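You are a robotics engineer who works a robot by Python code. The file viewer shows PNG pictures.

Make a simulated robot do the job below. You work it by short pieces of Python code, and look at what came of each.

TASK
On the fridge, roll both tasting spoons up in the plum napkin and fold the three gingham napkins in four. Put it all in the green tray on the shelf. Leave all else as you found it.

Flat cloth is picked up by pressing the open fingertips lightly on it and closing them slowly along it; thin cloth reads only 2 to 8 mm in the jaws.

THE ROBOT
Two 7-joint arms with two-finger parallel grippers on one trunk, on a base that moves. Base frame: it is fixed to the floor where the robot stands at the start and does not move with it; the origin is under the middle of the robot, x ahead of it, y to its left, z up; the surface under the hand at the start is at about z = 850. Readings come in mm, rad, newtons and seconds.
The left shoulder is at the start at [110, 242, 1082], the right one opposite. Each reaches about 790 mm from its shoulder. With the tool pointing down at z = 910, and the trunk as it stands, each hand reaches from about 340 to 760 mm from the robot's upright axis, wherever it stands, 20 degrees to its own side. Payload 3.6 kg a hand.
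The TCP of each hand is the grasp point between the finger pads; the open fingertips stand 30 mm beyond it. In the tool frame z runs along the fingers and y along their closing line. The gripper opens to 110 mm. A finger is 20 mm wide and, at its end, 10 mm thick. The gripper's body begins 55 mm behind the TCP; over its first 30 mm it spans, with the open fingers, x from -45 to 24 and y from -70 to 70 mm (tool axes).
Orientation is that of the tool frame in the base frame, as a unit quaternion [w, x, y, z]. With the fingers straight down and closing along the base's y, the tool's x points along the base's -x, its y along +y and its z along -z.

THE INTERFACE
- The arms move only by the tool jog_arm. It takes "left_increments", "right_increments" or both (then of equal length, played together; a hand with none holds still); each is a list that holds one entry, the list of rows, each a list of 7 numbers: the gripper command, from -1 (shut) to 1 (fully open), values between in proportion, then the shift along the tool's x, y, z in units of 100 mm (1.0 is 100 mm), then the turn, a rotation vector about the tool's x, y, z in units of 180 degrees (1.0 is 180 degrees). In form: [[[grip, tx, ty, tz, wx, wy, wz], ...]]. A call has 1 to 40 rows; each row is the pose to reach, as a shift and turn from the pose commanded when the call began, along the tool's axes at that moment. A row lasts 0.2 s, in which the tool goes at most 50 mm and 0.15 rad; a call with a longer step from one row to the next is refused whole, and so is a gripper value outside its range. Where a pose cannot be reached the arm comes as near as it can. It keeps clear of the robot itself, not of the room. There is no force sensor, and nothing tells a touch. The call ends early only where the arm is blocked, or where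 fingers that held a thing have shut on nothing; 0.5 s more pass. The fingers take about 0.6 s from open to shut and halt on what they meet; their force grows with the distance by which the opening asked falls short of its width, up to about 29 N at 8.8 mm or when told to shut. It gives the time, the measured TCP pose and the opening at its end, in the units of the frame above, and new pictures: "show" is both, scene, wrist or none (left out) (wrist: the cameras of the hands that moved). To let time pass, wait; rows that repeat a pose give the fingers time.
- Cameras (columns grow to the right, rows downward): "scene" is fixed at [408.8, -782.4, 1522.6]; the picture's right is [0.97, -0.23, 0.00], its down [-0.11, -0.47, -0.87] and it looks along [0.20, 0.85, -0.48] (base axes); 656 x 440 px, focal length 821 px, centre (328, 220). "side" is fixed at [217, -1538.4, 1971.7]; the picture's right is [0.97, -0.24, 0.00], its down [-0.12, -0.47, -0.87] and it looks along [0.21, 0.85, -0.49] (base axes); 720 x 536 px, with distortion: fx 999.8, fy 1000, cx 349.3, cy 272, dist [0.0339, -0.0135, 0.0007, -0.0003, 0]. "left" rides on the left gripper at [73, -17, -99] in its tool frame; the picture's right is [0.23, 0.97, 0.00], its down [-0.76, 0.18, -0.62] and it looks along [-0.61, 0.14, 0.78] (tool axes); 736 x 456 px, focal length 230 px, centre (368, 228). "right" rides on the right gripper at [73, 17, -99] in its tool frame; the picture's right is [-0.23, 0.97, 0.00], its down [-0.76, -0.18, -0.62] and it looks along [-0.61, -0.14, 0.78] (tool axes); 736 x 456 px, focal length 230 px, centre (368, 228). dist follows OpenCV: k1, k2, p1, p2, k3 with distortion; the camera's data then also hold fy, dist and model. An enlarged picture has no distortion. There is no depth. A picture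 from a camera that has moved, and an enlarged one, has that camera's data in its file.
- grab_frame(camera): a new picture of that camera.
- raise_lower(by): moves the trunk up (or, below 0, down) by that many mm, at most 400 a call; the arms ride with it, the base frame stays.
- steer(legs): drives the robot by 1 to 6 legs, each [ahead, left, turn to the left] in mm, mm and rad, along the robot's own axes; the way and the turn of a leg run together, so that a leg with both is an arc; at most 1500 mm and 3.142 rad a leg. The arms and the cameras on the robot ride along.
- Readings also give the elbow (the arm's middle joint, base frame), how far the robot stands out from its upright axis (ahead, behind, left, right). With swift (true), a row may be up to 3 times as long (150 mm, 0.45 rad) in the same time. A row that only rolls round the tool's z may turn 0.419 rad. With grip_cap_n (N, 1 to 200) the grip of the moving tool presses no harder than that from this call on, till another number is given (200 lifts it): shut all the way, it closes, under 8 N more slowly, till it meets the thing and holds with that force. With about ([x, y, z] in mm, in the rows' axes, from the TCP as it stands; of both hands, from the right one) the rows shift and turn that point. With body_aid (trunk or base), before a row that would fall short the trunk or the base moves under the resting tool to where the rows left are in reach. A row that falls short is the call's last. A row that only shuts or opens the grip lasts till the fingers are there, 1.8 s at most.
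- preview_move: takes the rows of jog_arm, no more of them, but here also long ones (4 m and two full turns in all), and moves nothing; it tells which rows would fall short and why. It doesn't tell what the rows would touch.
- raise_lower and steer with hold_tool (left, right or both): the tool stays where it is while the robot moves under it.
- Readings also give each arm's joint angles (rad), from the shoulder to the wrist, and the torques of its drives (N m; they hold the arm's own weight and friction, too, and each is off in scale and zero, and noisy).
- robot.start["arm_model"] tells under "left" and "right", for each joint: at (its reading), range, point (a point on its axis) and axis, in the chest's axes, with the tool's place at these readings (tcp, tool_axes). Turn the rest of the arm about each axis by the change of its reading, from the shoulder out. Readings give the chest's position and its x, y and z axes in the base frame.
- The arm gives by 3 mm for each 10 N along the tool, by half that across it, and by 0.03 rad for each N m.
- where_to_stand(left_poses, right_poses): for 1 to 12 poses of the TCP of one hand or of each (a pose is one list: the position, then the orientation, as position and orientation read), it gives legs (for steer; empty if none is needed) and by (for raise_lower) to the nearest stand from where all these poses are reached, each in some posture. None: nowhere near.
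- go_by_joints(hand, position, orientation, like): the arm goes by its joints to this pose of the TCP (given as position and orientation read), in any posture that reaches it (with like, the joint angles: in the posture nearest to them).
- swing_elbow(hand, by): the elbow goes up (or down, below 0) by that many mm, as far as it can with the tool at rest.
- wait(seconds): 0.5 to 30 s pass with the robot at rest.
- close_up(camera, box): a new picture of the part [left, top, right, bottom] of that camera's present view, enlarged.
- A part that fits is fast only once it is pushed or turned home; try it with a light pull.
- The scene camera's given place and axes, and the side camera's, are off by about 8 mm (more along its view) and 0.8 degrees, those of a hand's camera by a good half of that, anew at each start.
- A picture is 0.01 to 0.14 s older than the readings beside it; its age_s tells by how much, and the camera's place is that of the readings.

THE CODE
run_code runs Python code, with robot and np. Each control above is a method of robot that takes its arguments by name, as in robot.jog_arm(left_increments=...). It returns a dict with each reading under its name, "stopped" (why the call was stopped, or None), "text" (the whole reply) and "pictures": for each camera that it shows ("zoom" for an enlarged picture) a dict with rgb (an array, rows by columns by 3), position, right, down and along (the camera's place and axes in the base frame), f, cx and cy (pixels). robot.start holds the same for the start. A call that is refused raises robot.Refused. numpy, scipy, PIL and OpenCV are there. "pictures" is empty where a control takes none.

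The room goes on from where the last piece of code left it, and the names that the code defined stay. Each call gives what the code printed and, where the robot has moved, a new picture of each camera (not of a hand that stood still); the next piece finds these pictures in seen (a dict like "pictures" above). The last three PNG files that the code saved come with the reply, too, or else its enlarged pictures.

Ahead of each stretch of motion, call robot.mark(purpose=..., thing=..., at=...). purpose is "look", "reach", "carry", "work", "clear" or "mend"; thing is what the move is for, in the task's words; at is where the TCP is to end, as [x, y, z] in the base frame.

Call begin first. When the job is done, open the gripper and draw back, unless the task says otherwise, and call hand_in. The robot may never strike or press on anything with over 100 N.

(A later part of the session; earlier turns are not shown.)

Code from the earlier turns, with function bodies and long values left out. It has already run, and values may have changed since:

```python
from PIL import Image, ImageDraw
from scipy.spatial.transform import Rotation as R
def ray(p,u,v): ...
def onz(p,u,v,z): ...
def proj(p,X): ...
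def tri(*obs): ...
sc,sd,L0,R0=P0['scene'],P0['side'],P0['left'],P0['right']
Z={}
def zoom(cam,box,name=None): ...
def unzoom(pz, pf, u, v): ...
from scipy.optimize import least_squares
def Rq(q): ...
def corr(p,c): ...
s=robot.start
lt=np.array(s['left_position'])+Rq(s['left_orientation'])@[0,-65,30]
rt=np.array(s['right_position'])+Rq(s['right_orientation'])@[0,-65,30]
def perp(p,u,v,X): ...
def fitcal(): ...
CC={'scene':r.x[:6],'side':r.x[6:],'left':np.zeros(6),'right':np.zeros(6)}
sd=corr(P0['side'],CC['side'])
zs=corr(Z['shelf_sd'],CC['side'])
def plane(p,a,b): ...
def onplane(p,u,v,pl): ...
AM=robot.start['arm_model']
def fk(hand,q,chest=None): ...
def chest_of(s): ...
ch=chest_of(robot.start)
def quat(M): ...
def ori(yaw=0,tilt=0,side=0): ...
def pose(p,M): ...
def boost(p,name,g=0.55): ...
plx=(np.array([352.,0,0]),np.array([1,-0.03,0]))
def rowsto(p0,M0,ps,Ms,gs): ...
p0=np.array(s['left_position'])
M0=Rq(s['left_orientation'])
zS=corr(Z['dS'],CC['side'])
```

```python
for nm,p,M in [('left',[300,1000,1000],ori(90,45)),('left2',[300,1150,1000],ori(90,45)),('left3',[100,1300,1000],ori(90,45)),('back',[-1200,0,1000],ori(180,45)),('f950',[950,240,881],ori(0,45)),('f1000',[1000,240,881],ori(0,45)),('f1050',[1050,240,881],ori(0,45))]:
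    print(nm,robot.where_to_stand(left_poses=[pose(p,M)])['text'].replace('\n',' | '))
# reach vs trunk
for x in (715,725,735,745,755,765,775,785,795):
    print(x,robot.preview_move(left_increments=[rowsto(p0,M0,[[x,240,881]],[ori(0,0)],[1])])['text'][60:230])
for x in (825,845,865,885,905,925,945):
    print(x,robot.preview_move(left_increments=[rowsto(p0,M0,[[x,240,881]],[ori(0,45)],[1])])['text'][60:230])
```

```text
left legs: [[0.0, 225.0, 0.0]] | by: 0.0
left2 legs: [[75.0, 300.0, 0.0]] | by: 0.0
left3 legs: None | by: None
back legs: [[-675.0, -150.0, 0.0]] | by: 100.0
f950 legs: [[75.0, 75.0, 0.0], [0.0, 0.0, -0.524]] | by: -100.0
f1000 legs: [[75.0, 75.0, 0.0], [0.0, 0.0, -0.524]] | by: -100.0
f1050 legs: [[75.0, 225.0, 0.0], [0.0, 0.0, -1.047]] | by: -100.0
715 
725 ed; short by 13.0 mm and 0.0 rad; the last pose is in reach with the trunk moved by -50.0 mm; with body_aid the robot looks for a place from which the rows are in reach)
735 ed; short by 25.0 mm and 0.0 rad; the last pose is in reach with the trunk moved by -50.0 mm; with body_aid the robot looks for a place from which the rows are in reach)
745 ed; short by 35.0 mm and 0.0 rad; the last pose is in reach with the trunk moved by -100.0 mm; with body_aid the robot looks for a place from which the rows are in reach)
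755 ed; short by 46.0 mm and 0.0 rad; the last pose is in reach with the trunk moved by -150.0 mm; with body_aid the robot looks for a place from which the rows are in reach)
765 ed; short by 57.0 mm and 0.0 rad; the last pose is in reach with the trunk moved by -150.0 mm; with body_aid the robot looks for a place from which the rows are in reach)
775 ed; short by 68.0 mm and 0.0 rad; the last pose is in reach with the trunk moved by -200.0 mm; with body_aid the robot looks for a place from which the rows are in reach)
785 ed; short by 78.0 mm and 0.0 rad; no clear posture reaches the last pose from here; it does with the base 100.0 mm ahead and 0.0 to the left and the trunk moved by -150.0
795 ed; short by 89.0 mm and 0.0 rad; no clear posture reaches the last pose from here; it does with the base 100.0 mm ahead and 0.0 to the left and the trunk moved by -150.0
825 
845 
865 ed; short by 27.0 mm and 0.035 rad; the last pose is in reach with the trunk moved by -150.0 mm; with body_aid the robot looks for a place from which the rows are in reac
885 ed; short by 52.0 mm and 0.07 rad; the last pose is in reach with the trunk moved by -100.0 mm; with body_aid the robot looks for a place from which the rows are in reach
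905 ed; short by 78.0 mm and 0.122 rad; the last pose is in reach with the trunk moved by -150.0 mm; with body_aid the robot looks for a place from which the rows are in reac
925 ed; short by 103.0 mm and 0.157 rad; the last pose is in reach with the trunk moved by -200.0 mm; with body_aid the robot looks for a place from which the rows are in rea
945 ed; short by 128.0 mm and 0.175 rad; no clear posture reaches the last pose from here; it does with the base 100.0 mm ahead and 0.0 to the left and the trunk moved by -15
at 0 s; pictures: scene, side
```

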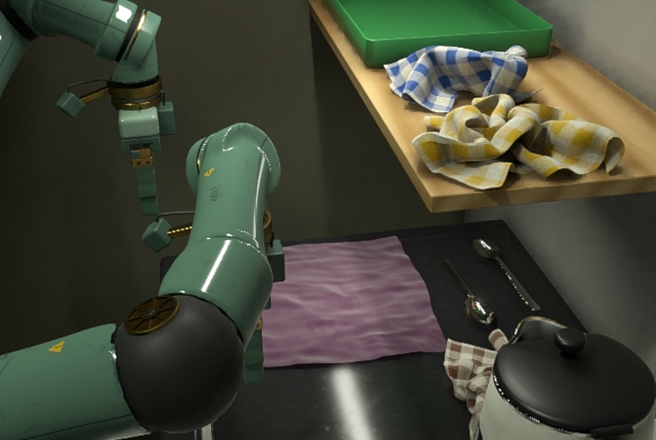

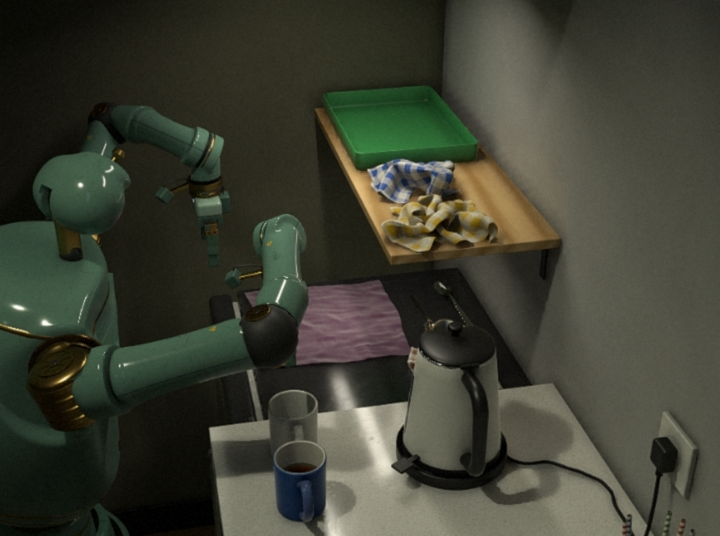

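```python
def jac(hand,q,ch):
    tcp,T,pts,axs=fk(hand,q,ch)
    J=np.zeros((6,7)); J[:3]=np.cross(axs,tcp-pts).T/1000; J[3:]=axs.T
    return tcp,T,pts,J
def ik(hand,q,p,M,ch,it=30):
    q=np.array(q,float)
    for _ in range(it):
        tcp,T,pts,J=jac(hand,q,ch)
        e=np.r_[(p-tcp)/1000,R.from_matrix(M@T.T).as_rotvec()]
        if np.linalg.norm(e)<2e-4: return q,True
        dq=J.T@np.linalg.solve(J@J.T+1e-5*np.eye(6),e); n=np.abs(dq).max()
        q=q+dq*min(1,0.35/n)
    return q,False
def margin(hand,q):
    rg=np.array(AM[hand]['range']); return np.minimum(q-rg[:,0],rg[:,1]-q)
def selfmotion(hand,q,p,M,ch,step=0.12,n=60):
    out=[q]
    for sg in(1,-1):
        qq=q.copy();prev=None;lst=[]
        for i in range(n):
            J=jac(hand,qq,ch)[3]; nv=np.linalg.svd(J)[2][-1]
            if prev is None: nv=nv*sg*np.sign(nv[np.argmax(np.abs(nv))])
            elif nv@prev<0: nv=-nv
            prev=nv; qq,ok=ik(hand,qq+step*nv,p,M,ch)
            if not ok or margin(hand,qq).min()<0: break
            lst.append(qq)
        out=out+lst if sg==1 else lst[::-1]+out
    return out
TH=np.radians(-2.0)   # the room against the base frame
def room(X):
    X=np.atleast_2d(X).astype(float); c,s_=np.cos(TH),np.sin(TH)
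    return np.c_[c*X[:,0]+s_*X[:,1],-s_*X[:,0]+c*X[:,1],X[:,2]]
BOX={'shelf':([640,-120,1160],[960,620,1186]),'fridge':([352,-148,0],[945,400,850]),'counter':([320,-1500,0],[960,-155,908]),'wallL':([-2000,592,0],[2000,900,3000]),'wallB':([945,-2000,0],[1200,2000,3000]),'tray':([655,195,1186],[925,585,1232])}
CYL={'mugW':(442,-268,52,1010),'mugB':(430,-387,52,1010),'kettle':(690,-326,95,1158),'spout':(690,-245,35,1130)}
def clear(X,r,skip=()):
    Xr=room(X); X=np.atleast_2d(X); out={}
    for k,(a,b) in BOX.items():
        if k in skip: continue
        d=np.maximum(np.array(a)-Xr,Xr-np.array(b)); out[k]=float((np.linalg.norm(np.maximum(d,0),axis=1)+np.minimum(d.max(1),0)-r).min())
    for k,(x,y,rr,zt) in CYL.items():
        d=np.c_[np.hypot(X[:,0]-x,X[:,1]-y)-rr,X[:,2]-zt]; out[k]=float((np.linalg.norm(np.maximum(d,0),axis=1)+np.minimum(d.max(1),0)-r).min())
    return out
def handpts(hand,p,M):
    cy=-17 if hand=='left' else 17
    L=[([x,y,z],8) for x in(-37,16) for y in(-62,0,62) for z in(-63,-100)]+[([78,cy,-104],24),([50,cy,-120],14),([0,0,-135],45),([0,0,-190],50),([-42,0,-105],16)]
    return np.array([p+M@np.array(a,float) for a,_ in L]),np.array([r for _,r in L],float)
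def armpts(hand,q,ch):
    tcp,T,pts,_=fk(hand,q,ch); X=[];r=[]
    for t in np.linspace(0,1,6): X.append(pts[1]*(1-t)+pts[3]*t); r.append(58 if t in(0,1) else 52)
    for t in np.linspace(0.2,0.85,4): X.append(pts[3]*(1-t)+pts[5]*t); r.append(48)
    a,b=handpts(hand,tcp,T); return np.vstack([X,a]),np.r_[r,b]
def armclear(hand,q,ch):
    X,r=armpts(hand,q,ch); c=clear(X,r); k=min(c,key=c.get); return k,round(c[k])
def chest_at(x,y,hd,h=0):
    tl=np.radians(np.interp(h,[-200,0,200,563],[31,14.6,0,0])); cx=np.interp(h,[-200,0,200,563],[190,91,0,0])
    Rz=R.from_euler('z',hd).as_matrix()
    return np.array([x,y,0])+Rz@[cx,0,1087+h],Rz@R.from_euler('y',tl).as_matrix()
for h in('left','right'):
    q=np.array(s[h+'_joint angles']);p=np.array(s[h+'_position']);M=Rq(s[h+'_orientation'])
    q,_=ik(h,q,p,M,ch)
    for qq in selfmotion(h,q,p,M,ch)[::2]: print(h,qq.round(2),fk(h,qq,ch)[2][3].round(),armclear(h,qq,ch))
```

```text
left [ 2.95  1.02 -2.29  2.25  2.74 -1.82  1.58] [ 206.  496. 1237.] ('wallL', 31)
left [ 2.82  1.07 -2.14  2.25  2.75 -1.92  1.67] [ 216.  503. 1218.] ('wallL', 24)
left [ 2.69  1.1  -1.98  2.25  2.77 -2.01  1.75] [ 225.  508. 1201.] ('wallL', 19)
left [ 2.56  1.12 -1.83  2.25  2.8  -2.1   1.84] [ 234.  510. 1185.] ('wallL', 16)
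left [ 2.42  1.13 -1.67  2.25  2.83 -2.18  1.92] [ 242.  512. 1169.] ('wallL', 14)
right [ 1.69  0.21 -1.1   1.74 -2.84  2.77 -2.88] [ 419. -282. 1054.] ('mugW', -14)
right [ 1.73  0.23 -1.15  1.74 -2.69  2.64 -2.76] [ 420. -287. 1065.] ('mugW', -3)
right [ 1.78  0.25 -1.21  1.74 -2.54  2.51 -2.65] [ 419. -292. 1079.] ('mugW', 11)
right [ 1.84  0.27 -1.28  1.74 -2.4   2.38 -2.56] [ 418. -298. 1096.] ('mugW', 28)
right [ 1.91  0.29 -1.36  1.74 -2.25  2.25 -2.48] [ 416. -303. 1115.] ('mugW', 47)
right [ 1.99  0.3  -1.46  1.74 -2.11  2.12 -2.41] [ 412. -306. 1137.] ('mugW', 69)
right [ 2.08  0.3  -1.56  1.74 -1.97  1.98 -2.36] [ 406. -307. 1160.] ('mugW', 90)
right [ 2.17  0.3  -1.67  1.74 -1.83  1.86 -2.32] [ 399. -306. 1184.] ('mugW', 110)
right [ 2.27  0.29 -1.78  1.74 -1.69  1.73 -2.3 ] [ 390. -302. 1208.] ('shelf', 118)
right [ 2.36  0.26 -1.9   1.74 -1.55  1.61 -2.29] [ 380. -295. 1233.] ('shelf', 118)
right [ 2.46  0.22 -2.01  1.74 -1.41  1.49 -2.31] [ 367. -285. 1256.] ('shelf', 118)
right [ 2.55  0.18 -2.12  1.74 -1.26  1.38 -2.33] [ 354. -272. 1277.] ('shelf', 118)
right [ 2.63  0.12 -2.23  1.74 -1.1   1.28 -2.38] [ 339. -256. 1296.] ('shelf', 118)
right [ 2.71  0.05 -2.33  1.74 -0.94  1.2  -2.45] [ 323. -237. 1312.] ('shelf', 118)
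right [ 2.78 -0.02 -2.42  1.74 -0.78  1.13 -2.54] [ 308. -217. 1324.] ('shelf', 118)
right [ 2.84 -0.09 -2.51  1.74 -0.61  1.08 -2.64] [ 293. -195. 1332.] ('shelf', 118)
at 0 s; pictures: none, as the robot has not moved
```

```python
rng=np.random.default_rng(0)
def wrap(hand,q):
    rg=np.array(AM[hand]['range']); mid=rg.mean(1); return (q-mid+np.pi)%(2*np.pi)-np.pi+mid
def allsol(hand,p,M,ch,n=150):
    rg=np.array(AM[hand]['range']); out=[]
    for i in range(n):
        q,ok=ik(hand,rg[:,0]+rng.random(7)*(rg[:,1]-rg[:,0]),np.array(p,float),M,ch,40)
        q=wrap(hand,q)
        if ok and margin(hand,q).min()>0: out.append(q)
    return out
def summary(hand,nm,p,M,ch,n=120):
    S=allsol(hand,p,M,ch,n); print(nm,len(S))
    for sg in(-1,1):
        B=[q for q in S if np.sign(q[5])==sg and armclear(hand,q,ch)[1]>0]
        if B:
            q=max(B,key=lambda q:min(margin(hand,q)[[0,1,2,4,5,6]].min(),armclear(hand,q,ch)[1]/30))
            E=np.array([fk(hand,b,ch)[2][3] for b in B])
            print('   ',sg,len(B),q.round(2),fk(hand,q,ch)[2][3].round(),armclear(hand,q,ch),'elbow z',E[:,2].min().round(),E[:,2].max().round())
c1=chest_at(70,0,-0.2)
summary('left','start',s['left_position'],Rq(s['left_orientation']),ch)
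for nm,p,M in [('A',[813,190,878],ori(-85,40)),('B',[889,190,876],ori(-55,45)),('put',[515,205,885],ori(-90,40)),('nearL',[465,350,880],ori(0,10)),('farL',[735,340,875],ori(0,40)),('hang',[560,300,1170],ori(0,60))]:
    summary('left',nm,p,M,c1)
summary('right','start',s['right_position'],Rq(s['right_orientation']),ch)
for nm,p,M in [('nearR',[455,85,880],ori(0,10)),('farR',[720,60,875],ori(20,40)),('hang',[560,0,1170],ori(0,60)),('roll',[515,130,882],ori(90,20))]:
    summary('right',nm,p,M,c1)
```

```text
start 27
    -1 16 [-0.01  2.24  0.61  2.25  2.74 -1.64  1.39] [ 186.  476. 1276.] ('wallL', 52) elbow z 1163.0 1341.0
    1 11 [-0.27  2.09  0.95  2.25 -1.6   1.89 -2.71] [ 212.  501. 1225.] ('wallL', 26) elbow z 1104.0 1319.0
A 55
    -1 23 [ 1.44  0.55 -0.57  0.64  2.06 -1.94 -0.74] [ 514.  309. 1002.] ('fridge', 34) elbow z 985.0 1088.0
    1 32 [ 1.66  0.67 -1.38  0.64 -1.52  1.63  1.24] [ 514.  331. 1044.] ('fridge', 34) elbow z 992.0 1106.0
B 55
    -1 30 [ 1.46  0.39 -0.15  0.48  1.41 -1.54 -0.65] [ 524.  270. 1005.] ('wallB', 17) elbow z 1003.0 1072.0
    1 25 [ 1.49  0.47 -0.56  0.48 -2.21  1.42  1.68] [ 523.  285. 1012.] ('wallB', 17) elbow z 1004.0 1078.0
put 62
    -1 25 [ 0.12  1.09  0.23  2.24  2.27 -1.72 -0.27] [291. 488. 942.] ('wallL', 37) elbow z 913.0 1270.0
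    1 32 [ 0.21  0.91  0.27  2.24 -2.15  2.    1.71] [294. 457. 895.] ('fridge', 41) elbow z 863.0 1279.0
nearL 61
    -1 31 [-0.46  1.06  0.89  2.49  2.11 -2.26  1.5 ] [209. 507. 970.] ('wallL', 20) elbow z 923.0 1314.0
    1 24 [ 0.7   2.13 -0.83  2.49 -1.92  1.01 -2.56] [ 236.  494. 1224.] ('wallL', 32) elbow z 950.0 1335.0
farL 75
    -1 37 [ 0.75  1.21 -0.45  1.83  1.25 -1.36  1.05] [362. 480. 986.] ('fridge', 31) elbow z 916.0 1255.0
    1 22 [-0.51  2.01  0.31  1.83 -2.31  0.67 -2.1 ] [ 395.  465. 1165.] ('fridge', 31) elbow z 910.0 1176.0
hang 37
    -1 22 [ 1.08  2.   -0.15  2.43  1.84 -1.36  1.42] [ 211.  510. 1188.] ('wallL', 17) elbow z 1042.0 1281.0
    1 15 [ 1.03  2.14 -0.18  2.43 -1.97  1.16 -2.41] [ 185.  494. 1220.] ('wallL', 34) elbow z 1093.0 1220.0
start 28
    -1 5 [ 2.11  0.3  -1.6   1.74  2.48 -1.94  2.06] [ 404. -307. 1169.] ('mugW', 98) elbow z 1072.0 1206.0
    1 18 [ 2.23  0.29 -1.74  1.74 -1.74  1.78 -2.31] [ 394. -304. 1199.] ('shelf', 118) elbow z 1075.0 1319.0
nearR 17
    -1 5 [ 1.86 -0.29 -1.64  1.64  2.   -1.84  2.32] [ 438. -203. 1090.] ('mugW', 23) elbow z 1090.0 1211.0
    1 3 [ 1.9  -0.29 -1.67  1.64 -2.23  1.77 -1.95] [ 437. -202. 1102.] ('mugW', 35) elbow z 1102.0 1200.0
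farR 24
    -1 2 [ 1.9  -0.28 -1.94  1.01  1.5  -0.94  1.25] [ 438. -207. 1094.] ('mugW', 27) elbow z 1094.0 1100.0
    1 3 [ 1.85 -0.26 -1.85  1.01 -2.24  1.01 -2.44] [ 439. -211. 1080.] ('mugW', 12) elbow z 1080.0 1121.0
hang 23
    -1 13 [ 2.46  0.03 -1.5   1.83  1.76 -1.89  2.25] [ 379. -289. 1269.] ('shelf', 116) elbow z 1134.0 1336.0
    1 10 [ 2.55  0.03 -1.58  1.82 -2.46  1.76 -2.  ] [ 363. -287. 1289.] ('shelf', 116) elbow z 1228.0 1354.0
roll 27
    -1 2 [ 1.82 -0.25 -1.63  1.36  2.03 -1.38  0.21] [ 440. -214. 1078.] ('mugW', 10) elbow z 1078.0 1080.0
    1 6 [ 1.89 -0.26 -1.71  1.36 -1.76  1.28  2.6 ] [ 439. -212. 1099.] ('mugW', 31) elbow z 1069.0 1179.0
at 0 s; pictures: none, as the robot has not moved
```

```python
from scipy.interpolate import CubicSpline, PchipInterpolator
from scipy.spatial.transform import RotationSpline, Slerp
ST={k:v for k,v in robot.start.items()}
CMD={h:[np.array(ST[h+'_position']),Rq(ST[h+'_orientation']),1.0] for h in('left','right')}
LOG=[]
def meas(h): return np.array(ST[h+'_position']),Rq(ST[h+'_orientation'])
def upd(r):
    ST.update({k:v for k,v in r.items() if k not in('pictures',)})
    LOG.append({k:v for k,v in r.items() if k not in('pictures','text')})
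    if r.get('stopped'): print('STOPPED:',r['stopped'])
def resync(*hs):
    for h in hs or('left','right'): CMD[h][0],CMD[h][1]=meas(h)
def rep(*hs):
    c=chest_of(ST)
    for h in hs or('left','right'):
        p,M=meas(h); q=np.array(ST[h+'_joint angles'])
        print(h,'p',p.round(1),'err',(p-CMD[h][0]).round(1),'rot',round(np.linalg.norm(R.from_matrix(M@CMD[h][1].T).as_rotvec()),3),'w',ST[h+'_grip_width'],'q',q.round(2),'elb',np.round(ST[h+'_elbow']),armclear(h,q,c))
    print('t',ST['clock'],'chest',ST['chest position'],'base',ST['robot x, y, heading'])
def G(w): return float(np.clip(w/55.-1,-1,1))
def dense(h,W,K=None,start=None):
    """W: list of (p,M,g); None keeps the last. returns samples over s in [0,len(W)]"""
    p,M,g=start or CMD[h]; P=[np.array(p,float)];Ms=[M];Gs=[g]
    for w in W:
        P.append(P[-1] if w[0] is None else np.array(w[0],float)); Ms.append(Ms[-1] if len(w)<2 or w[1] is None else w[1]); Gs.append(Gs[-1] if len(w)<3 or w[2] is None else w[2])
    return np.array(P),Ms,np.array(Gs)
def plan(left=None,right=None,v=36,w=0.12,nmin=1,ease=True,start=None):
    D={h:dense(h,W,start=(start or {}).get(h)) for h,W in(('left',left),('right',right)) if W}
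    n=len(next(iter(D.values()))[0])
    seg=np.zeros(n-1)
    for P,Ms,Gs in D.values():
        assert len(P)==n
        seg=np.maximum(seg,[max(np.linalg.norm(P[i+1]-P[i])/v,R.from_matrix(Ms[i+1]@Ms[i].T).magnitude()/w,0.3) for i in range(n-1)])
    kn=np.r_[0,np.cumsum(seg)]; F={}
    for h,(P,Ms,Gs) in D.items():
        Q=R.from_matrix(np.array(Ms)).as_quat()
        for i in range(1,n):
            if Q[i]@Q[i-1]<0: Q[i]=-Q[i]
        F[h]=(PchipInterpolator(kn,P),PchipInterpolator(kn,Q),Gs)
    N=max(nmin,int(np.ceil(kn[-1]+(1.5 if ease and kn[-1]>1.5 else 0))))
    while True:
        sp=np.ones(N)
        if ease and N>=4: sp[0]=0.55; sp[-1]=0.35; sp[-2]=0.75
        t=np.cumsum(sp)/sp.sum()*kn[-1]; out={};ok=True
        for h,(fp,fq,Gs) in F.items():
            ps=fp(t);Rs=R.from_quat(fq(t));gs=np.interp(t,kn,Gs); out[h]=(ps,Rs.as_matrix(),gs)
            pa=np.vstack([D[h][0][0],ps]);Ra=R.from_matrix(np.array([D[h][1][0]]+list(Rs.as_matrix())))
            if np.linalg.norm(np.diff(pa,axis=0),axis=1).max()>min(49,v*1.35) or (Ra[1:]*Ra[:-1].inv()).magnitude().max()>0.147: ok=False
        if ok: return out
        N+=1
def cat(*pl):
    return {h:tuple(np.concatenate([p[h][i] for p in pl]) for i in range(3)) for h in pl[0]}
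def endof(pl): return {h:(v[0][-1],v[1][-1],v[2][-1]) for h,v in pl.items()}
def sim(pl,verbose=False):
    c=chest_of(ST)
    for h,(ps,Ms,gs) in pl.items():
        q=np.array(ST[h+'_joint angles']); worst={};mm=9
        for p,M in zip(ps,Ms):
            q,ok=ik(h,q,p,M,c)
            for _ in range(8):
                m=margin(h,q); m[3]=9
                if m.min()>0.08: break
                j=np.argmin(m); nv=np.linalg.svd(jac(h,q,c)[3])[2][-1]; mid=np.mean(AM[h]['range'][j])
                q,ok=ik(h,q+0.08*nv*np.sign(nv[j]*(mid-q[j])),p,M,c)
            X,r=armpts(h,q,c)
            for k,d in clear(X,r).items(): worst[k]=min(worst.get(k,999),d)
            mm=min(mm,margin(h,q).min())
            if verbose: print(p.round(),ok,q.round(2),fk(h,q,c)[2][3].round(),armclear(h,q,c))
        print('sim',h,len(ps),'rows ok',ok,'q',q.round(2),'elb',fk(h,q,c)[2][3].round(),'margin',round(mm,2),{k:round(d) for k,d in worst.items() if d<60})
def args(pl,a=0,b=40):
    return {h+'_increments':[rowsto(CMD[h][0],CMD[h][1],v[0][a:b],v[1][a:b],np.clip(v[2][a:b],-1,1))] for h,v in pl.items()}
def pre(pl):
    sim(pl); t=robot.preview_move(**args(pl))['text']; print('preview:',t); return t.startswith('every')
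def run(pl,**kw):
    n=len(next(iter(pl.values()))[0])
    for a in range(0,n,40):
        r=robot.jog_arm(**args(pl,a,a+40),**kw); upd(r)
        for h,v in pl.items():
            i=min(n,a+40)-1; CMD[h]=[v[0][i].copy(),v[1][i].copy(),float(v[2][i])]
        if r['stopped']: print(r['text']); break
        if 'short' in r['text']: print(r['text']); break
    rep(*pl.keys()); return r
def mark(purpose,thing,at): robot.mark(purpose=purpose,thing=thing,at=[float(round(a)) for a in at])
mark('reach','tasting spoons',[447,265,1045])
r=robot.steer(legs=[[68,0,0]],hold_tool='right'); upd(r); print(r['text']); resync(); rep()
```

```text
clock: 2.1
left_position: [445.7, 265.5, 1045.5]
left_orientation: [-0.005, 0.0, 1.0, -0.002]
left_grip_width: 109.9
left_joint angles: [2.826, 1.068, -2.135, 2.25, 2.756, -1.922, 1.67]
left_joint torques: [8.46, -5.38, 5.18, -2.27, -0.12, 0.04, -0.04]
left_elbow: [283.0, 503.2, 1219.0]
right_position: [469.5, -27.5, 990.3]
right_orientation: [-0.002, -0.003, 1.0, -0.004]
right_grip_width: 109.9
right_joint angles: [2.121, 0.33, -1.543, 1.986, -1.881, 1.92, -2.108]
right_joint torques: [12.45, -2.23, 7.39, -1.02, 0.08, 0.14, 0.1]
right_elbow: [468.0, -314.9, 1171.9]
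trunk travel left (down, up): [-200.0, 563.0]
robot x, y, heading: [70.3, -1.0, 0.0]
stands out: [480.0, 300.0, 570.0, 370.0]
chest position: [157.5, 0.3, 1087.1]
chest axes: [[0.968, 0.0, -0.251], [-0.0001, 1.0, -0.0001], [0.251, 0.0002, 0.968]]
left p [ 445.7  265.5 1045.5] err [0. 0. 0.] rot 0.0 w 109.9 q [ 2.83  1.07 -2.13  2.25  2.76 -1.92  1.67] elb [ 283.  503. 1219.] ('wallL', 21)
right p [469.5 -27.5 990.3] err [0. 0. 0.] rot 0.0 w 109.9 q [ 2.12  0.33 -1.54  1.99 -1.88  1.92 -2.11] elb [ 468. -315. 1172.] ('kettle', 71)
t 2.1 chest [157.5, 0.3, 1087.1] base [70.3, -1.0, 0.0]
at 2 s; pictures: scene, left, side
```

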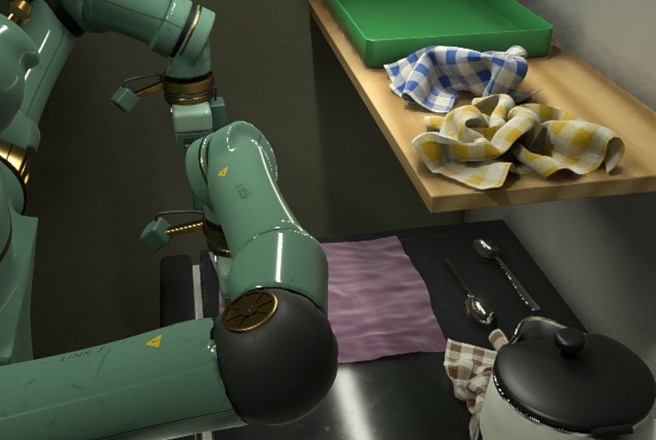

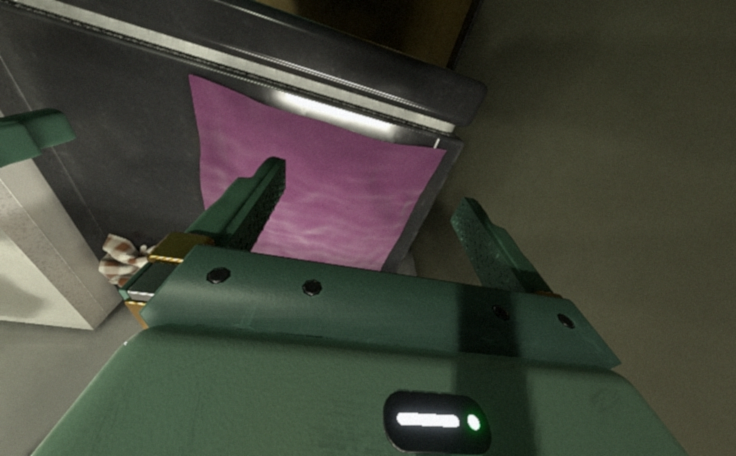

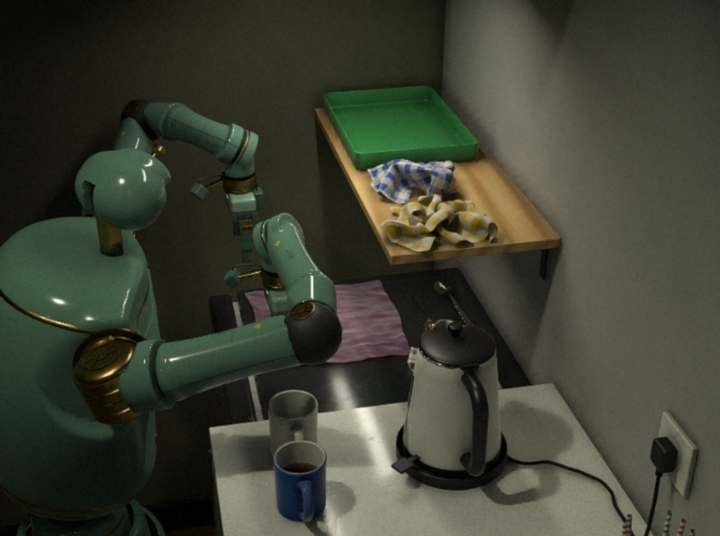

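```python
L1=seen['left']
print(onz(L1,189,75,852),onz(L1,446,151,852))
mark('reach','tasting spoons',[446,265,985])
r=robot.raise_lower(by=-60,hold_tool='right'); upd(r); resync(); rep(); print(ST['chest axes'],ST['trunk travel left (down, up)'],ST['stands out'])
pl=plan(left=[([600,250,955],ori(-25,32),G(80)),([775,225,925],ori(-72,42),G(50))])
pre(pl)
```

```text
[439.288  67.89  852.   ] [452.729 369.633 852.   ]
left p [445.9 265.2 986.2] err [0. 0. 0.] rot 0.0 w 109.9 q [ 2.76  1.15 -1.89  2.33  2.85 -2.08  1.86] elb [ 310.  516. 1129.] ('wallL', 8)
right p [469.4 -27.4 991.1] err [0. 0. 0.] rot 0.0 w 109.9 q [ 2.31  0.32 -1.43  1.98 -1.79  2.04 -2.13] elb [ 481. -313. 1146.] ('mugW', 36)
t 3.7 chest [184.7, 0.0, 1026.5] base [70.2, -1.0, 0.0]
[[0.9455, 0.0, -0.3256], [-0.0001, 1.0, -0.0001], [0.3256, 0.0001, 0.9455]] [-140.0, 623.0] [490.0, 300.0, 580.0, 370.0]
sim left 15 rows ok True q [ 1.92  0.71 -1.43  1.08  2.52 -1.48 -0.52] elb [ 459.  422. 1029.] margin 0.11 {'shelf': 26, 'wallL': -1, 'tray': 55}
preview: every row is in reach
at 4 s; pictures: scene, left, side
```

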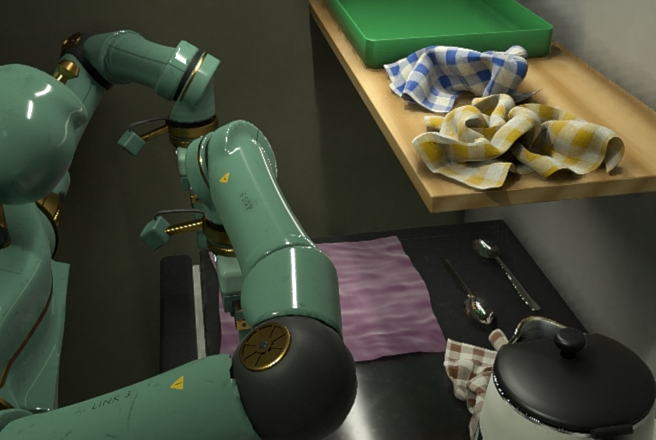

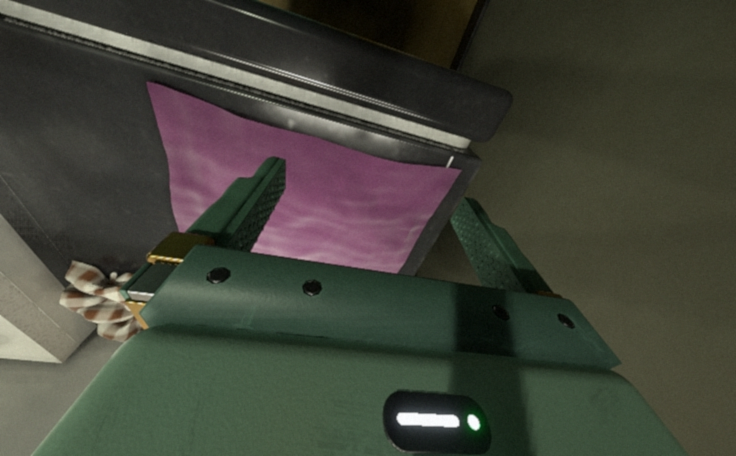

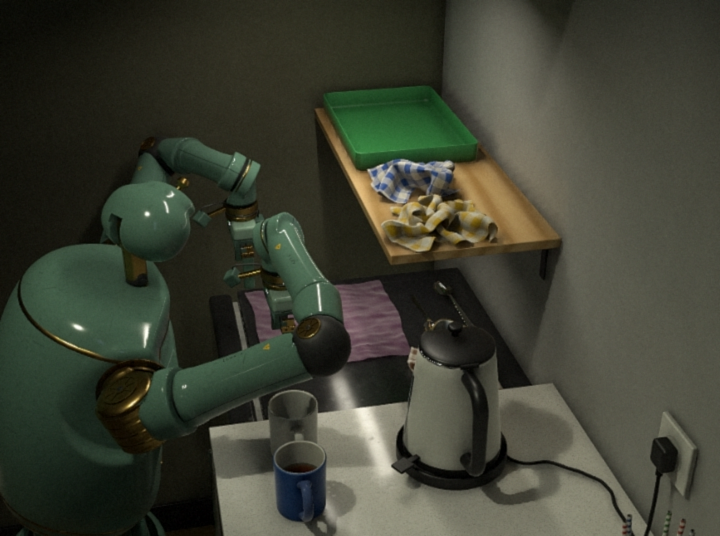

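```python
pl=plan(left=[([590,200,950],ori(-3,18),G(85)),([700,195,925],ori(-35,36),G(65)),([778,215,918],ori(-72,42),G(50))])
sim(pl,True); print(robot.preview_move(**args(pl))['text'])
```

```text
[466. 254. 981.] True [ 2.7   1.1  -1.87  2.3   2.74 -2.01  1.84] [ 325.  508. 1132.] ('wallL', 15)
[500. 235. 972.] True [ 2.61  1.02 -1.84  2.26  2.58 -1.91  1.8 ] [ 350.  493. 1136.] ('wallL', 29)
[532. 218. 964.] True [ 2.53  0.95 -1.82  2.2   2.43 -1.83  1.78] [ 372.  479. 1135.] ('wallL', 42)
[562. 206. 957.] True [ 2.46  0.9  -1.8   2.15  2.3  -1.78  1.74] [ 389.  468. 1130.] ('wallL', 52)
[588. 200. 950.] True [ 2.4   0.87 -1.78  2.11  2.18 -1.73  1.7 ] [ 401.  462. 1122.] ('wallL', 58)
[612. 198. 945.] True [ 2.34  0.87 -1.75  2.07  2.07 -1.68  1.62] [ 408.  461. 1111.] ('wallL', 59)
[634. 197. 939.] True [ 2.27  0.88 -1.71  2.04  1.95 -1.6   1.48] [ 410.  464. 1095.] ('wallL', 56)
[655. 196. 934.] True [ 2.19  0.9  -1.66  2.01  1.84 -1.5   1.3 ] [ 411.  469. 1078.] ('wallL', 51)
[674. 195. 930.] True [ 2.11  0.92 -1.61  1.96  1.79 -1.39  1.07] [ 410.  473. 1063.] ('wallL', 47)
[691. 195. 926.] True [ 2.05  0.92 -1.56  1.89  1.79 -1.3   0.83] [ 412.  473. 1052.] ('shelf', 44)
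[708. 195. 924.] True [ 2.01  0.91 -1.53  1.79  1.85 -1.25  0.61] [ 417.  469. 1044.] ('shelf', 38)
[724. 197. 922.] True [ 1.97  0.88 -1.5   1.68  1.94 -1.22  0.38] [ 423.  464. 1037.] ('shelf', 37)
[739. 200. 921.] True [ 1.93  0.85 -1.45  1.56  2.05 -1.23  0.15] [ 430.  457. 1030.] ('shelf', 40)
[752. 204. 919.] True [ 1.89  0.81 -1.41  1.43  2.18 -1.28 -0.08] [ 439.  447. 1023.] ('shelf', 44)
[765. 209. 918.] True [ 1.87  0.76 -1.37  1.28  2.3  -1.37 -0.28] [ 450.  435. 1018.] ('shelf', 47)
[774. 213. 918.] True [ 1.85  0.7  -1.34  1.14  2.4  -1.46 -0.42] [ 459.  422. 1015.] ('shelf', 50)
[778. 215. 918.] True [ 1.85  0.68 -1.32  1.07  2.44 -1.51 -0.47] [ 464.  415. 1014.] ('shelf', 51)
sim left 17 rows ok True q [ 1.85  0.68 -1.32  1.07  2.44 -1.51 -0.47] elb [ 464.  415. 1014.] margin 0.12 {'shelf': 37, 'wallL': 15}
every row is in reach
at 4 s; pictures: scene, side
```

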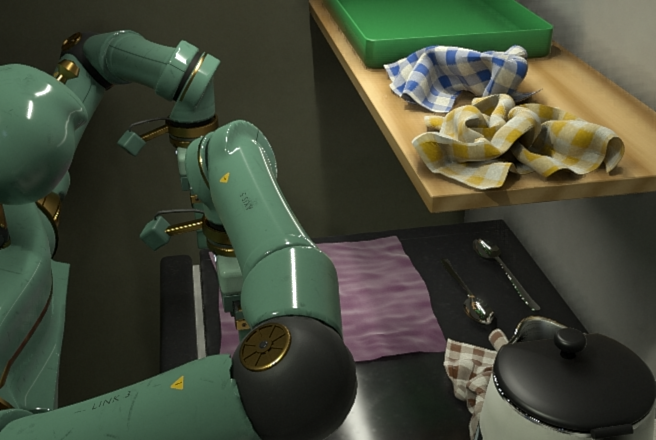

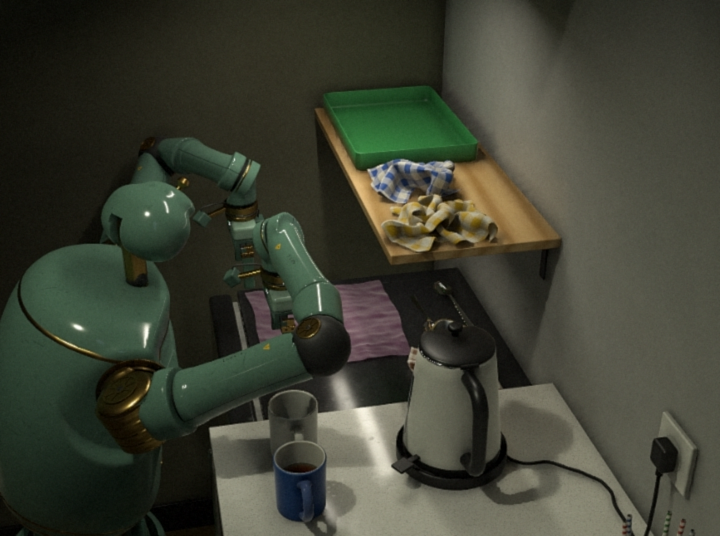

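```python
pl=plan(left=[([590,200,950],ori(-3,18),G(85)),([690,195,927],ori(-30,35),G(65))])
mark('reach','tasting spoons',[690,195,927])
sim(pl); r=run(pl)
```

```text
sim left 11 rows ok True q [ 2.06  0.92 -1.57  1.9   1.78 -1.31  0.88] elb [ 413.  472. 1054.] margin 0.11 {'shelf': 44, 'wallL': 15}
left p [689.1 194.3 927.6] err [-0.9 -0.7  0.6] rot 0.003 w 66.0 q [ 2.05  0.92 -1.56  1.91  1.78 -1.32  0.89] elb [ 413.  473. 1053.] ('shelf', 45)
t 7.0 chest [185.0, 0.0, 1026.4] base [70.3, -1.0, 0.0]
at 7 s; pictures: scene, left, side
```

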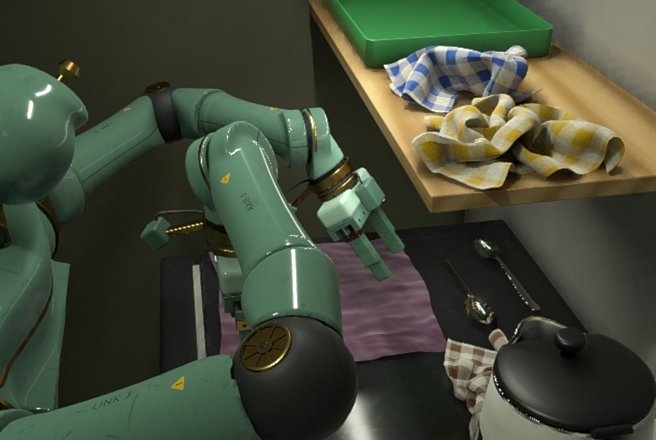

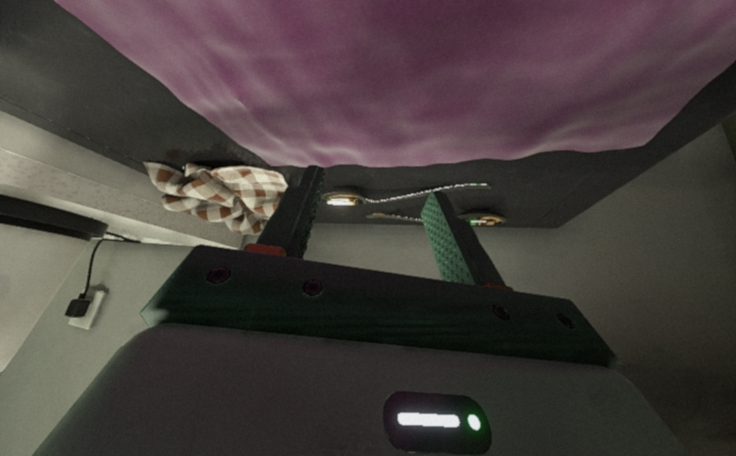

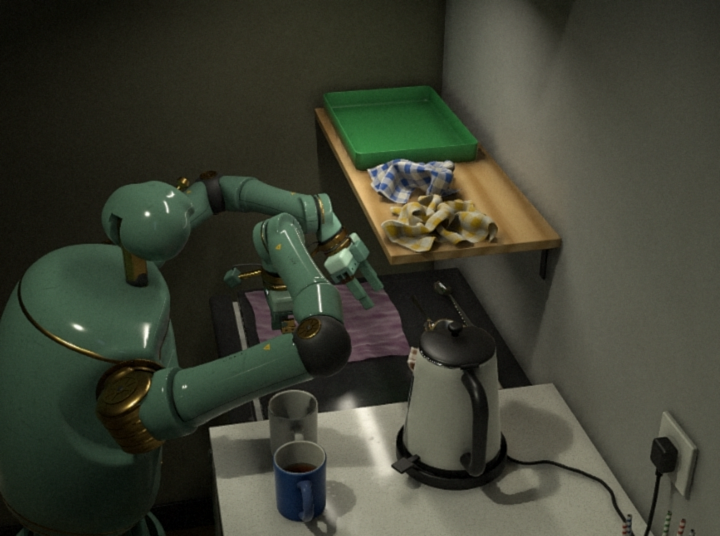

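```python
boost(zoom('left',[300,150,540,260],'spL'),'a.png',0.6)
boost(zoom('scene',[340,200,560,347],'spC'),'b.png',0.6)
boost(zoom('side',[320,250,490,360],'spS'),'c.png',0.6)
pL,ML=meas('left'); w=ST['left_grip_width']
for sy in(-1,1):
    for sx in(-10,10):
        X=pL+ML@[sx,sy*w/2,30]; X2=pL+ML@[sx,sy*(w/2+10),30]
        print(sx,sy,X.round(1),proj(Z['spL'],X).round(),proj(corr(Z['spC'],CC['scene']),X).round(),proj(corr(Z['spC'],CC['scene']),X2).round(),proj(corr(Z['spS'],CC['side']),X2).round())
```

```text
-10 -1 [694.6 153.  908.7] [ 45. 204.] [158. 225.] [152. 236.] [228. 282.]
10 -1 [680.4 161.3 897.2] [ 54. 117.] [123. 240.] [118. 251.] [195. 298.]
-10 1 [727.7 210.2 908.9] [341. 261.] [190. 155.] [195. 145.] [272. 196.]
10 1 [713.5 218.4 897.4] [374. 185.] [157. 170.] [162. 160.] [240. 211.]
at 7 s; pictures: a.png, b.png, c.png
```

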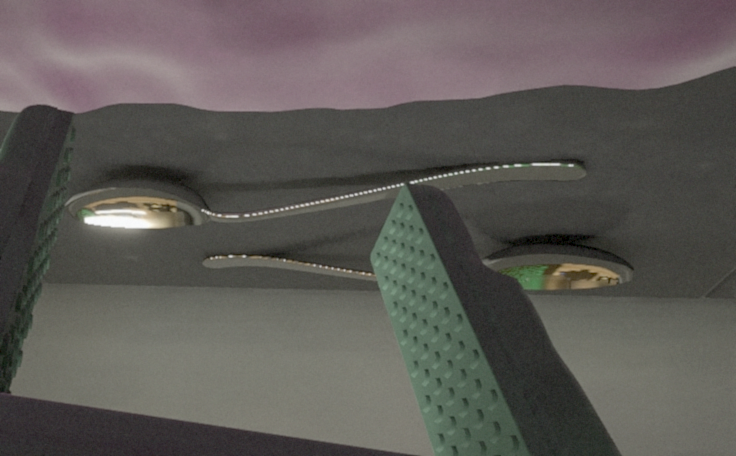

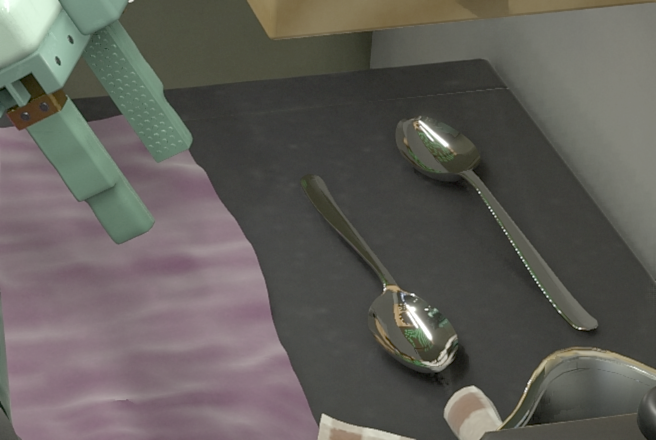

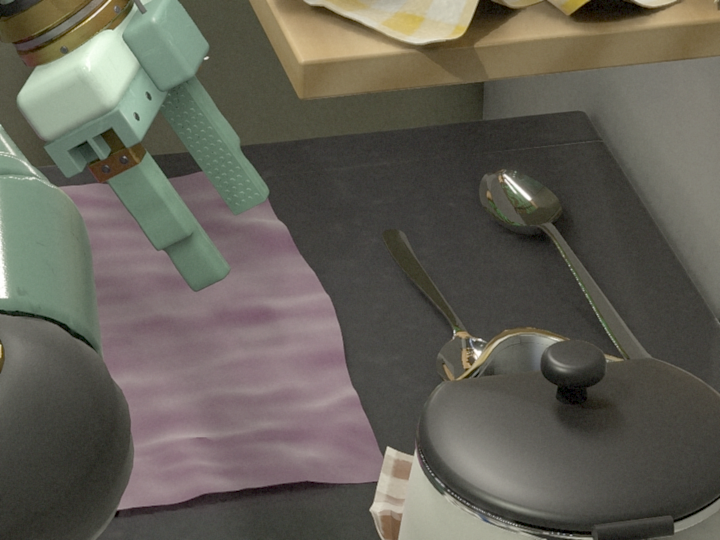

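```python
def corr2(p,c):
    B=np.array([p['right'],p['down'],p['along']]).T; B2=B@R.from_rotvec(c[3:6]).as_matrix()
    q=dict(p); q['position']=np.array(p['position'])+B@c[:3]; q['right'],q['down'],q['along']=B2.T
    return q
OBS=[]  # (camera, picture, u, v, point name or (pose key, X), sigma in px of that picture, pose key of the camera)
def ob(cam,p,u,v,pt,sg=2.0,key=None): OBS.append((cam,p,u,v,pt,sg,key))
PTS={}; ZP={}
def tip(h,sx,sy,outer=0,S=None):
    S=S or ST; return np.array(S[h+'_position'])+Rq(S[h+'_orientation'])@[sx,sy*(S[h+'_grip_width']/2+outer),30]
ob('scene',Z['hand_sc'],286,385,('L0',lt),3);ob('scene',Z['nap_sc'],88,422,('R0',rt),3)
ob('side',Z['hand_sd'],303,491,('L0',lt),3);ob('side',Z['nap_sd'],195,385,('R0',rt),5)
for u,v,a in[(190,148,(-10,1,0)),(158,163,(10,1,0)),(155,228,(-10,-1,10)),(119,244,(10,-1,10))]: ob('scene',Z['spC'],u,v,('L3',tip('left',*a)),3)
for u,v,a in[(268,199,(-10,1,0)),(236,215,(10,1,0)),(231,272,(-10,-1,10)),(196,292,(10,-1,10))]: ob('side',Z['spS'],u,v,('L3',tip('left',*a)),3)
for u,v,a in[(406,183,(10,1,0)),(370,255,(-10,1,0)),(75,113,(10,-1,0))]: ob('left',Z['spL'],u,v,('L3',tip('left',*a)),4,'L3')
ob('left',Z['nap_L'],281,123,('L0',tip('left',10,-1,0,robot.start)),4,'L0')
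ob('left',L0,466,197,('L0',tip('left',10,1,0,robot.start)),2,'L0')
ob('right',R0,279,207,('R0',tip('right',10,-1,0,robot.start)),2,'R0');ob('right',R0,458,162,('R0',tip('right',10,1,0,robot.start)),2,'R0')
PTS.update(NR=[439,68,852],NL=[451,369,852],FL=[755,352,852],FR=[738,41,852],Aend=[815,260,853],Aneck=[812,155,868],Atip=[811,96,862],Bend=[892,102,853],Btip=[885,300,862],BL=[955,365,850])
ZP.update(NR=852,NL=852,FL=852,FR=852,BL=849)
ob('left',Z['nap_L'],69,71,'NR',2,'L0');ob('left',Z['nap_L'],638,213,'NL',2,'L0');ob('left',L1,189,75,'NR',1,'L1');ob('left',L1,446,151,'NL',1,'L1')
ob('right',R0,465,79,'NR',1,'R0');ob('right',Z['nap_R'],417,383,'FL',3,'R0');ob('scene',Z['nap_sc'],443,53,'FL');ob('side',Z['nap_sd'],441,146,'FL');ob('side',Z['nap_sd'],67,179,'NL')
ob('scene',Z['nap_sc'],572,343,'FR',3);ob('side',Z['nap_sd'],524,353,'FR',3);ob('left',seen['left'],645,146,'FL',2,'L3')
ob('left',Z['spL'],586,170,'Aend',3,'L3');ob('scene',Z['spC'],309,175,'Aend');ob('side',Z['spS'],391,229,'Aend')
ob('left',Z['spL'],206,212,'Aneck',3,'L3');ob('scene',Z['spC'],391,287,'Aneck');ob('side',Z['spS'],461,333,'Aneck')
ob('left',Z['spL'],66,208,'Atip',3,'L3');ob('scene',Z['spC'],439,371,'Atip',4)
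ob('left',Z['spL'],202,263,'Bend',3,'L3');ob('scene',Z['spC'],589,329,'Bend')
ob('left',Z['spL'],634,271,'Btip',3,'L3');ob('scene',Z['spC'],408,118,'Btip',4);ob('side',Z['spS'],492,172,'Btip',4)
ob('scene',Z['spC'],486,59,'BL',3);ob('side',Z['spS'],585,111,'BL',3);ob('left',seen['left'],557,228,'BL',1.5,'L3')
CAMS=['scene','side','left','right']
def bundle():
    names=list(PTS); keys=sorted({o[6] for o in OBS if o[6]}|{o[4][0] for o in OBS if not isinstance(o[4],str)})
    def un(x):
        C={k:x[6*i:6*i+6]*[1,1,1,.001,.001,.001] for i,k in enumerate(CAMS)}; o=24
        Pn={k:x[o+3*i:o+3*i+3] for i,k in enumerate(names)}; o+=3*len(names)
        E={k:x[o+3*i:o+3*i+3] for i,k in enumerate(keys)}; return C,Pn,E
    def f(x):
        C,Pn,E=un(x); res=[]
        for k in CAMS: sc_=1 if k in('scene','side') else .55; res+=list(C[k][:3]/(np.array([6,6,12])*sc_))+list(C[k][3:]/(.011*sc_))
        for k in keys: res+=list(E[k]/2.0)
        for k,z in ZP.items(): res.append((Pn[k][2]-z)/3)
        for cam,p,u,v,pt,sg,key in OBS:
            X=Pn[pt] if isinstance(pt,str) else pt[1]+E[pt[0]]
            if key: X=X-E[key]
            res+=list((proj(corr2(p,C[cam]),X)-[u,v])/sg)
        return np.array(res)
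    x0=np.r_[np.zeros(24),np.ravel([PTS[k] for k in names]),np.zeros(3*len(keys))].astype(float)
    r=least_squares(f,x0,loss='soft_l1',f_scale=1.5); C,Pn,E=un(r.x); return C,Pn,E,r
CK,Pn,E,r=bundle()
for k,v in {**CK,**Pn,**E}.items(): print(k,v.round(3 if len(v)==6 else 1))
print(np.abs(r.fun[-2*len(OBS):]).reshape(-1,2).max(1).round(1))
def cal(cam,p): return corr2(p,CK[cam])
```

```text
scene [-1.501 -5.555 14.04   0.004 -0.02   0.007]
side [ 0.621  1.274  3.074 -0.003  0.001  0.003]
left [-5.029 -0.572  3.525 -0.004 -0.002  0.007]
right [-0.32  -2.43   4.851 -0.001 -0.001  0.01 ]
NR [440.3  64.9 851.2]
NL [454.7 364.  852.2]
FL [757.9 346.5 851.3]
FR [735.4  39.  852.1]
Aend [811.1 265.  848.9]
Aneck [806.8 138.1 862.4]
Atip [806.4  76.2 857.3]
Bend [893.1 102.6 848.4]
Btip [874.1 289.2 860.4]
BL [952.3 364.3 846.5]
L0 [-0.3  0.   0.7]
L1 [-1.3 -0.4  0. ]
L3 [ 0.9 -0.1  1.4]
R0 [ 0.6 -0.1 -0.6]
[0.4 0.4 0.1 0.5 0.6 0.5 0.3 0.2 0.2 0.4 1.1 0.4 0.7 1.  0.4 0.3 1.1 2.2 0.3 0.7 0.5 0.2 0.6 0.4 0.1 0.2 0.9 0.2 0.4 0.5 0.5 0.3 0.3 0.1 1.2 0.3 0.5
 0.  0.1 0.1 0.1 0.2 0.4 0.2 0.2 0.2 0.7]
at 7 s; pictures: none, as the robot has not moved
```

```python
def tcp_for(Gp,M,g=(3.3,0,24)): return np.array(Gp,float)-M@np.array(g)
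def simq(h,q,ps,Ms,c,show=True,every=1):
    for i,(p,M) in enumerate(zip(ps,Ms)):
        q,ok=ik(h,q,p,M,c)
        for _ in range(8):
            m=margin(h,q); m[3]=9
            if m.min()>0.05: break
            j=np.argmin(m); nv=np.linalg.svd(jac(h,q,c)[3])[2][-1]; mid=np.mean(AM[h]['range'][j])
            q,ok=ik(h,q+0.06*nv*np.sign(nv[j]*(mid-q[j])),p,M,c)
        if show and (i%every==0 or i==len(ps)-1): print(p.round(),ok,q.round(2),fk(h,q,c)[2][3].round(),armclear(h,q,c))
    return q
c=chest_of(ST)
MA=ori(-80,38); pA=tcp_for([808,172,859],MA); MP=ori(-89,38); pP=tcp_for([517,190,863],MP)
MB=ori(-52,45); pB=tcp_for([884,188,859],MB); MQ=ori(-89,45); pQ=tcp_for([527,223,868],MQ)
print(pA,pP,pB,pQ)
pl=plan(left=[(pA+[-8,8,32],MA),(pA,),(pA+[-10,0,35],),(pP+[20,0,35],MP),(pP,),(pP+[15,5,40],),(pB+[-25,15,35],MB),(pB,),(pB+[-20,0,35],),(pQ+[20,0,35],MQ),(pQ,)])
q=simq('left',np.array(ST['left_joint angles']),*pl['left'][:2],c,every=2)
for qq in selfmotion('left',q,pQ,MQ,c)[::2]: print(qq.round(2),fk('left',qq,c)[2][3].round(),armclear('left',qq,c))
```

```text
[805.886 183.99  879.944] [516.788 202.174 883.944] [874.988 199.534 878.304] [526.745 237.635 887.304]
[698. 195. 927.] True [ 2.03  0.91 -1.54  1.84  1.83 -1.29  0.73] [ 415.  471. 1048.] ('shelf', 38)
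[724. 195. 926.] True [ 1.96  0.86 -1.46  1.62  2.06 -1.29  0.23] [ 428.  459. 1036.] ('shelf', 30)
[747. 195. 925.] True [ 1.91  0.77 -1.4   1.38  2.26 -1.4  -0.13] [ 448.  437. 1027.] ('shelf', 33)
[767. 194. 922.] True [ 1.89  0.66 -1.36  1.15  2.4  -1.54 -0.37] [ 468.  410. 1023.] ('shelf', 37)
[784. 193. 918.] True [ 1.88  0.55 -1.33  0.92  2.48 -1.66 -0.51] [ 484.  381. 1022.] ('shelf', 43)
[799. 192. 910.] True [ 1.88  0.46 -1.32  0.74  2.5  -1.72 -0.6 ] [ 496.  354. 1022.] ('shelf', 50)
[802. 184. 901.] True [ 1.87  0.44 -1.32  0.72  2.49 -1.69 -0.62] [ 498.  348. 1018.] ('shelf', 59)
[776. 185. 916.] True [ 1.88  0.56 -1.33  0.97  2.48 -1.66 -0.51] [ 483.  383. 1020.] ('shelf', 44)
[727. 189. 918.] True [ 1.86  0.73 -1.33  1.29  2.46 -1.59 -0.43] [ 455.  428. 1016.] ('shelf', 43)
[666. 194. 918.] True [ 1.84  0.9  -1.33  1.6   2.46 -1.54 -0.36] [ 419.  468. 1014.] ('shelf', 42)
[605. 199. 919.] True [ 1.83  1.05 -1.32  1.86  2.46 -1.49 -0.31] [ 382.  499. 1014.] ('wallL', 22)
[553. 202. 919.] True [ 1.82  1.18 -1.31  2.06  2.47 -1.46 -0.28] [ 349.  519. 1016.] ('wallL', 3)
[520. 202. 892.] True [ 1.75  1.27 -1.32  2.2   2.38 -1.36 -0.31] [ 323.  531. 1009.] ('wallL', -8)
[529. 207. 922.] True [ 1.82  1.25 -1.29  2.15  2.48 -1.45 -0.27] [ 330.  528. 1018.] ('wallL', -5)
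[561. 209. 924.] True [ 1.82  1.19 -1.3   2.04  2.47 -1.46 -0.28] [ 347.  520. 1016.] ('wallL', 2)
[609. 211. 923.] True [ 1.82  1.11 -1.3   1.89  2.41 -1.43 -0.27] [ 368.  508. 1014.] ('wallL', 13)
[668. 212. 922.] True [ 1.82  1.01 -1.31  1.71  2.33 -1.37 -0.24] [ 394.  490. 1011.] ('wallL', 30)
[729. 213. 921.] True [ 1.82  0.89 -1.32  1.51  2.24 -1.3  -0.21] [ 422.  466. 1009.] ('shelf', 50)
[787. 214. 918.] True [ 1.83  0.75 -1.32  1.27  2.19 -1.25 -0.21] [ 450.  434. 1009.] ('shelf', 55)
[835. 215. 915.] True [ 1.84  0.6  -1.31  0.98  2.19 -1.25 -0.29] [ 476.  395. 1010.] ('fridge', 59)
[871. 203. 887.] True [ 1.82  0.41 -1.28  0.63  2.21 -1.27 -0.47] [ 501.  339. 1003.] ('fridge', 32)
[858. 200. 911.] True [ 1.85  0.48 -1.3   0.79  2.2  -1.27 -0.36] [ 493.  360. 1012.] ('wallB', 51)
[820. 202. 916.] True [ 1.83  0.64 -1.32  1.09  2.17 -1.24 -0.25] [ 471.  404. 1009.] ('shelf', 59)
[770. 208. 919.] True [ 1.81  0.79 -1.31  1.33  2.23 -1.26 -0.25] [ 443.  443. 1006.] ('shelf', 57)
[711. 217. 920.] True [ 1.78  0.93 -1.28  1.54  2.33 -1.32 -0.31] [ 411.  475. 1003.] ('wallL', 45)
[652. 226. 922.] True [ 1.75  1.06 -1.25  1.71  2.45 -1.39 -0.39] [ 378.  501. 1002.] ('wallL', 20)
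[598. 234. 922.] True [ 1.72  1.18 -1.23  1.86  2.55 -1.44 -0.45] [ 346.  520. 1004.] ('wallL', 2)
[555. 237. 922.] True [ 1.7   1.29 -1.22  2.    2.6  -1.45 -0.49] [ 317.  533. 1008.] ('wallL', -10)
[531. 238. 897.] True [ 1.64  1.36 -1.24  2.1   2.55 -1.35 -0.55] [ 295.  541. 1005.] ('wallL', -17)
[527. 238. 887.] True [ 1.61  1.37 -1.25  2.11  2.53 -1.32 -0.58] [ 291.  542. 1004.] ('wallL', -18)
[ 2.75  1.27 -2.54  2.11  2.71 -1.04 -0.91] [ 294.  534. 1086.] ('wallL', -10)
[ 2.62  1.31 -2.37  2.11  2.66 -1.1  -0.83] [ 292.  538. 1070.] ('wallL', -14)
[ 2.47  1.34 -2.2   2.11  2.63 -1.14 -0.78] [ 291.  540. 1056.] ('wallL', -16)
[ 2.32  1.36 -2.03  2.11  2.6  -1.18 -0.73] [ 291.  541. 1045.] ('wallL', -17)
[ 2.16  1.37 -1.86  2.11  2.58 -1.21 -0.69] [ 291.  542. 1035.] ('wallL', -18)
[ 2.01  1.38 -1.68  2.11  2.56 -1.24 -0.66] [ 291.  542. 1026.] ('wallL', -18)
[ 1.85  1.38 -1.51  2.11  2.55 -1.27 -0.63] [ 291.  543. 1017.] ('wallL', -18)
[ 1.69  1.38 -1.33  2.11  2.54 -1.31 -0.59] [ 291.  542. 1009.] ('wallL', -18)
[ 1.53  1.37 -1.16  2.11  2.52 -1.34 -0.56] [291. 542. 999.] ('wallL', -17)
[ 1.38  1.35 -0.98  2.11  2.51 -1.38 -0.52] [291. 541. 988.] ('wallL', -16)
[ 1.23  1.32 -0.81  2.11  2.49 -1.43 -0.48] [292. 539. 975.] ('wallL', -15)
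[ 1.09  1.28 -0.64  2.11  2.48 -1.5  -0.42] [294. 535. 959.] ('wallL', -11)
[ 0.97  1.22 -0.48  2.11  2.47 -1.59 -0.35] [296. 530. 939.] ('wallL', -6)
[ 0.88  1.14 -0.34  2.11  2.46 -1.71 -0.27] [300. 520. 915.] ('wallL', 3)
[ 0.82  1.04 -0.22  2.11  2.47 -1.85 -0.17] [305. 507. 889.] ('wallL', 17)
[ 0.79  0.93 -0.12  2.11  2.49 -2.   -0.06] [312. 490. 864.] ('fridge', 32)
[ 0.78  0.83 -0.05  2.11  2.53 -2.16  0.06] [320. 471. 842.] ('fridge', 22)
[ 0.77  0.74  0.02  2.11  2.59 -2.32  0.18] [328. 452. 825.] ('fridge', 3)
[ 0.78  0.66  0.06  2.11  2.67 -2.48  0.31] [335. 434. 811.] ('fridge', -13)
[ 0.78  0.59  0.1   2.11  2.76 -2.64  0.45] [342. 419. 802.] ('fridge', -26)
at 7 s; pictures: none, as the robot has not moved
```

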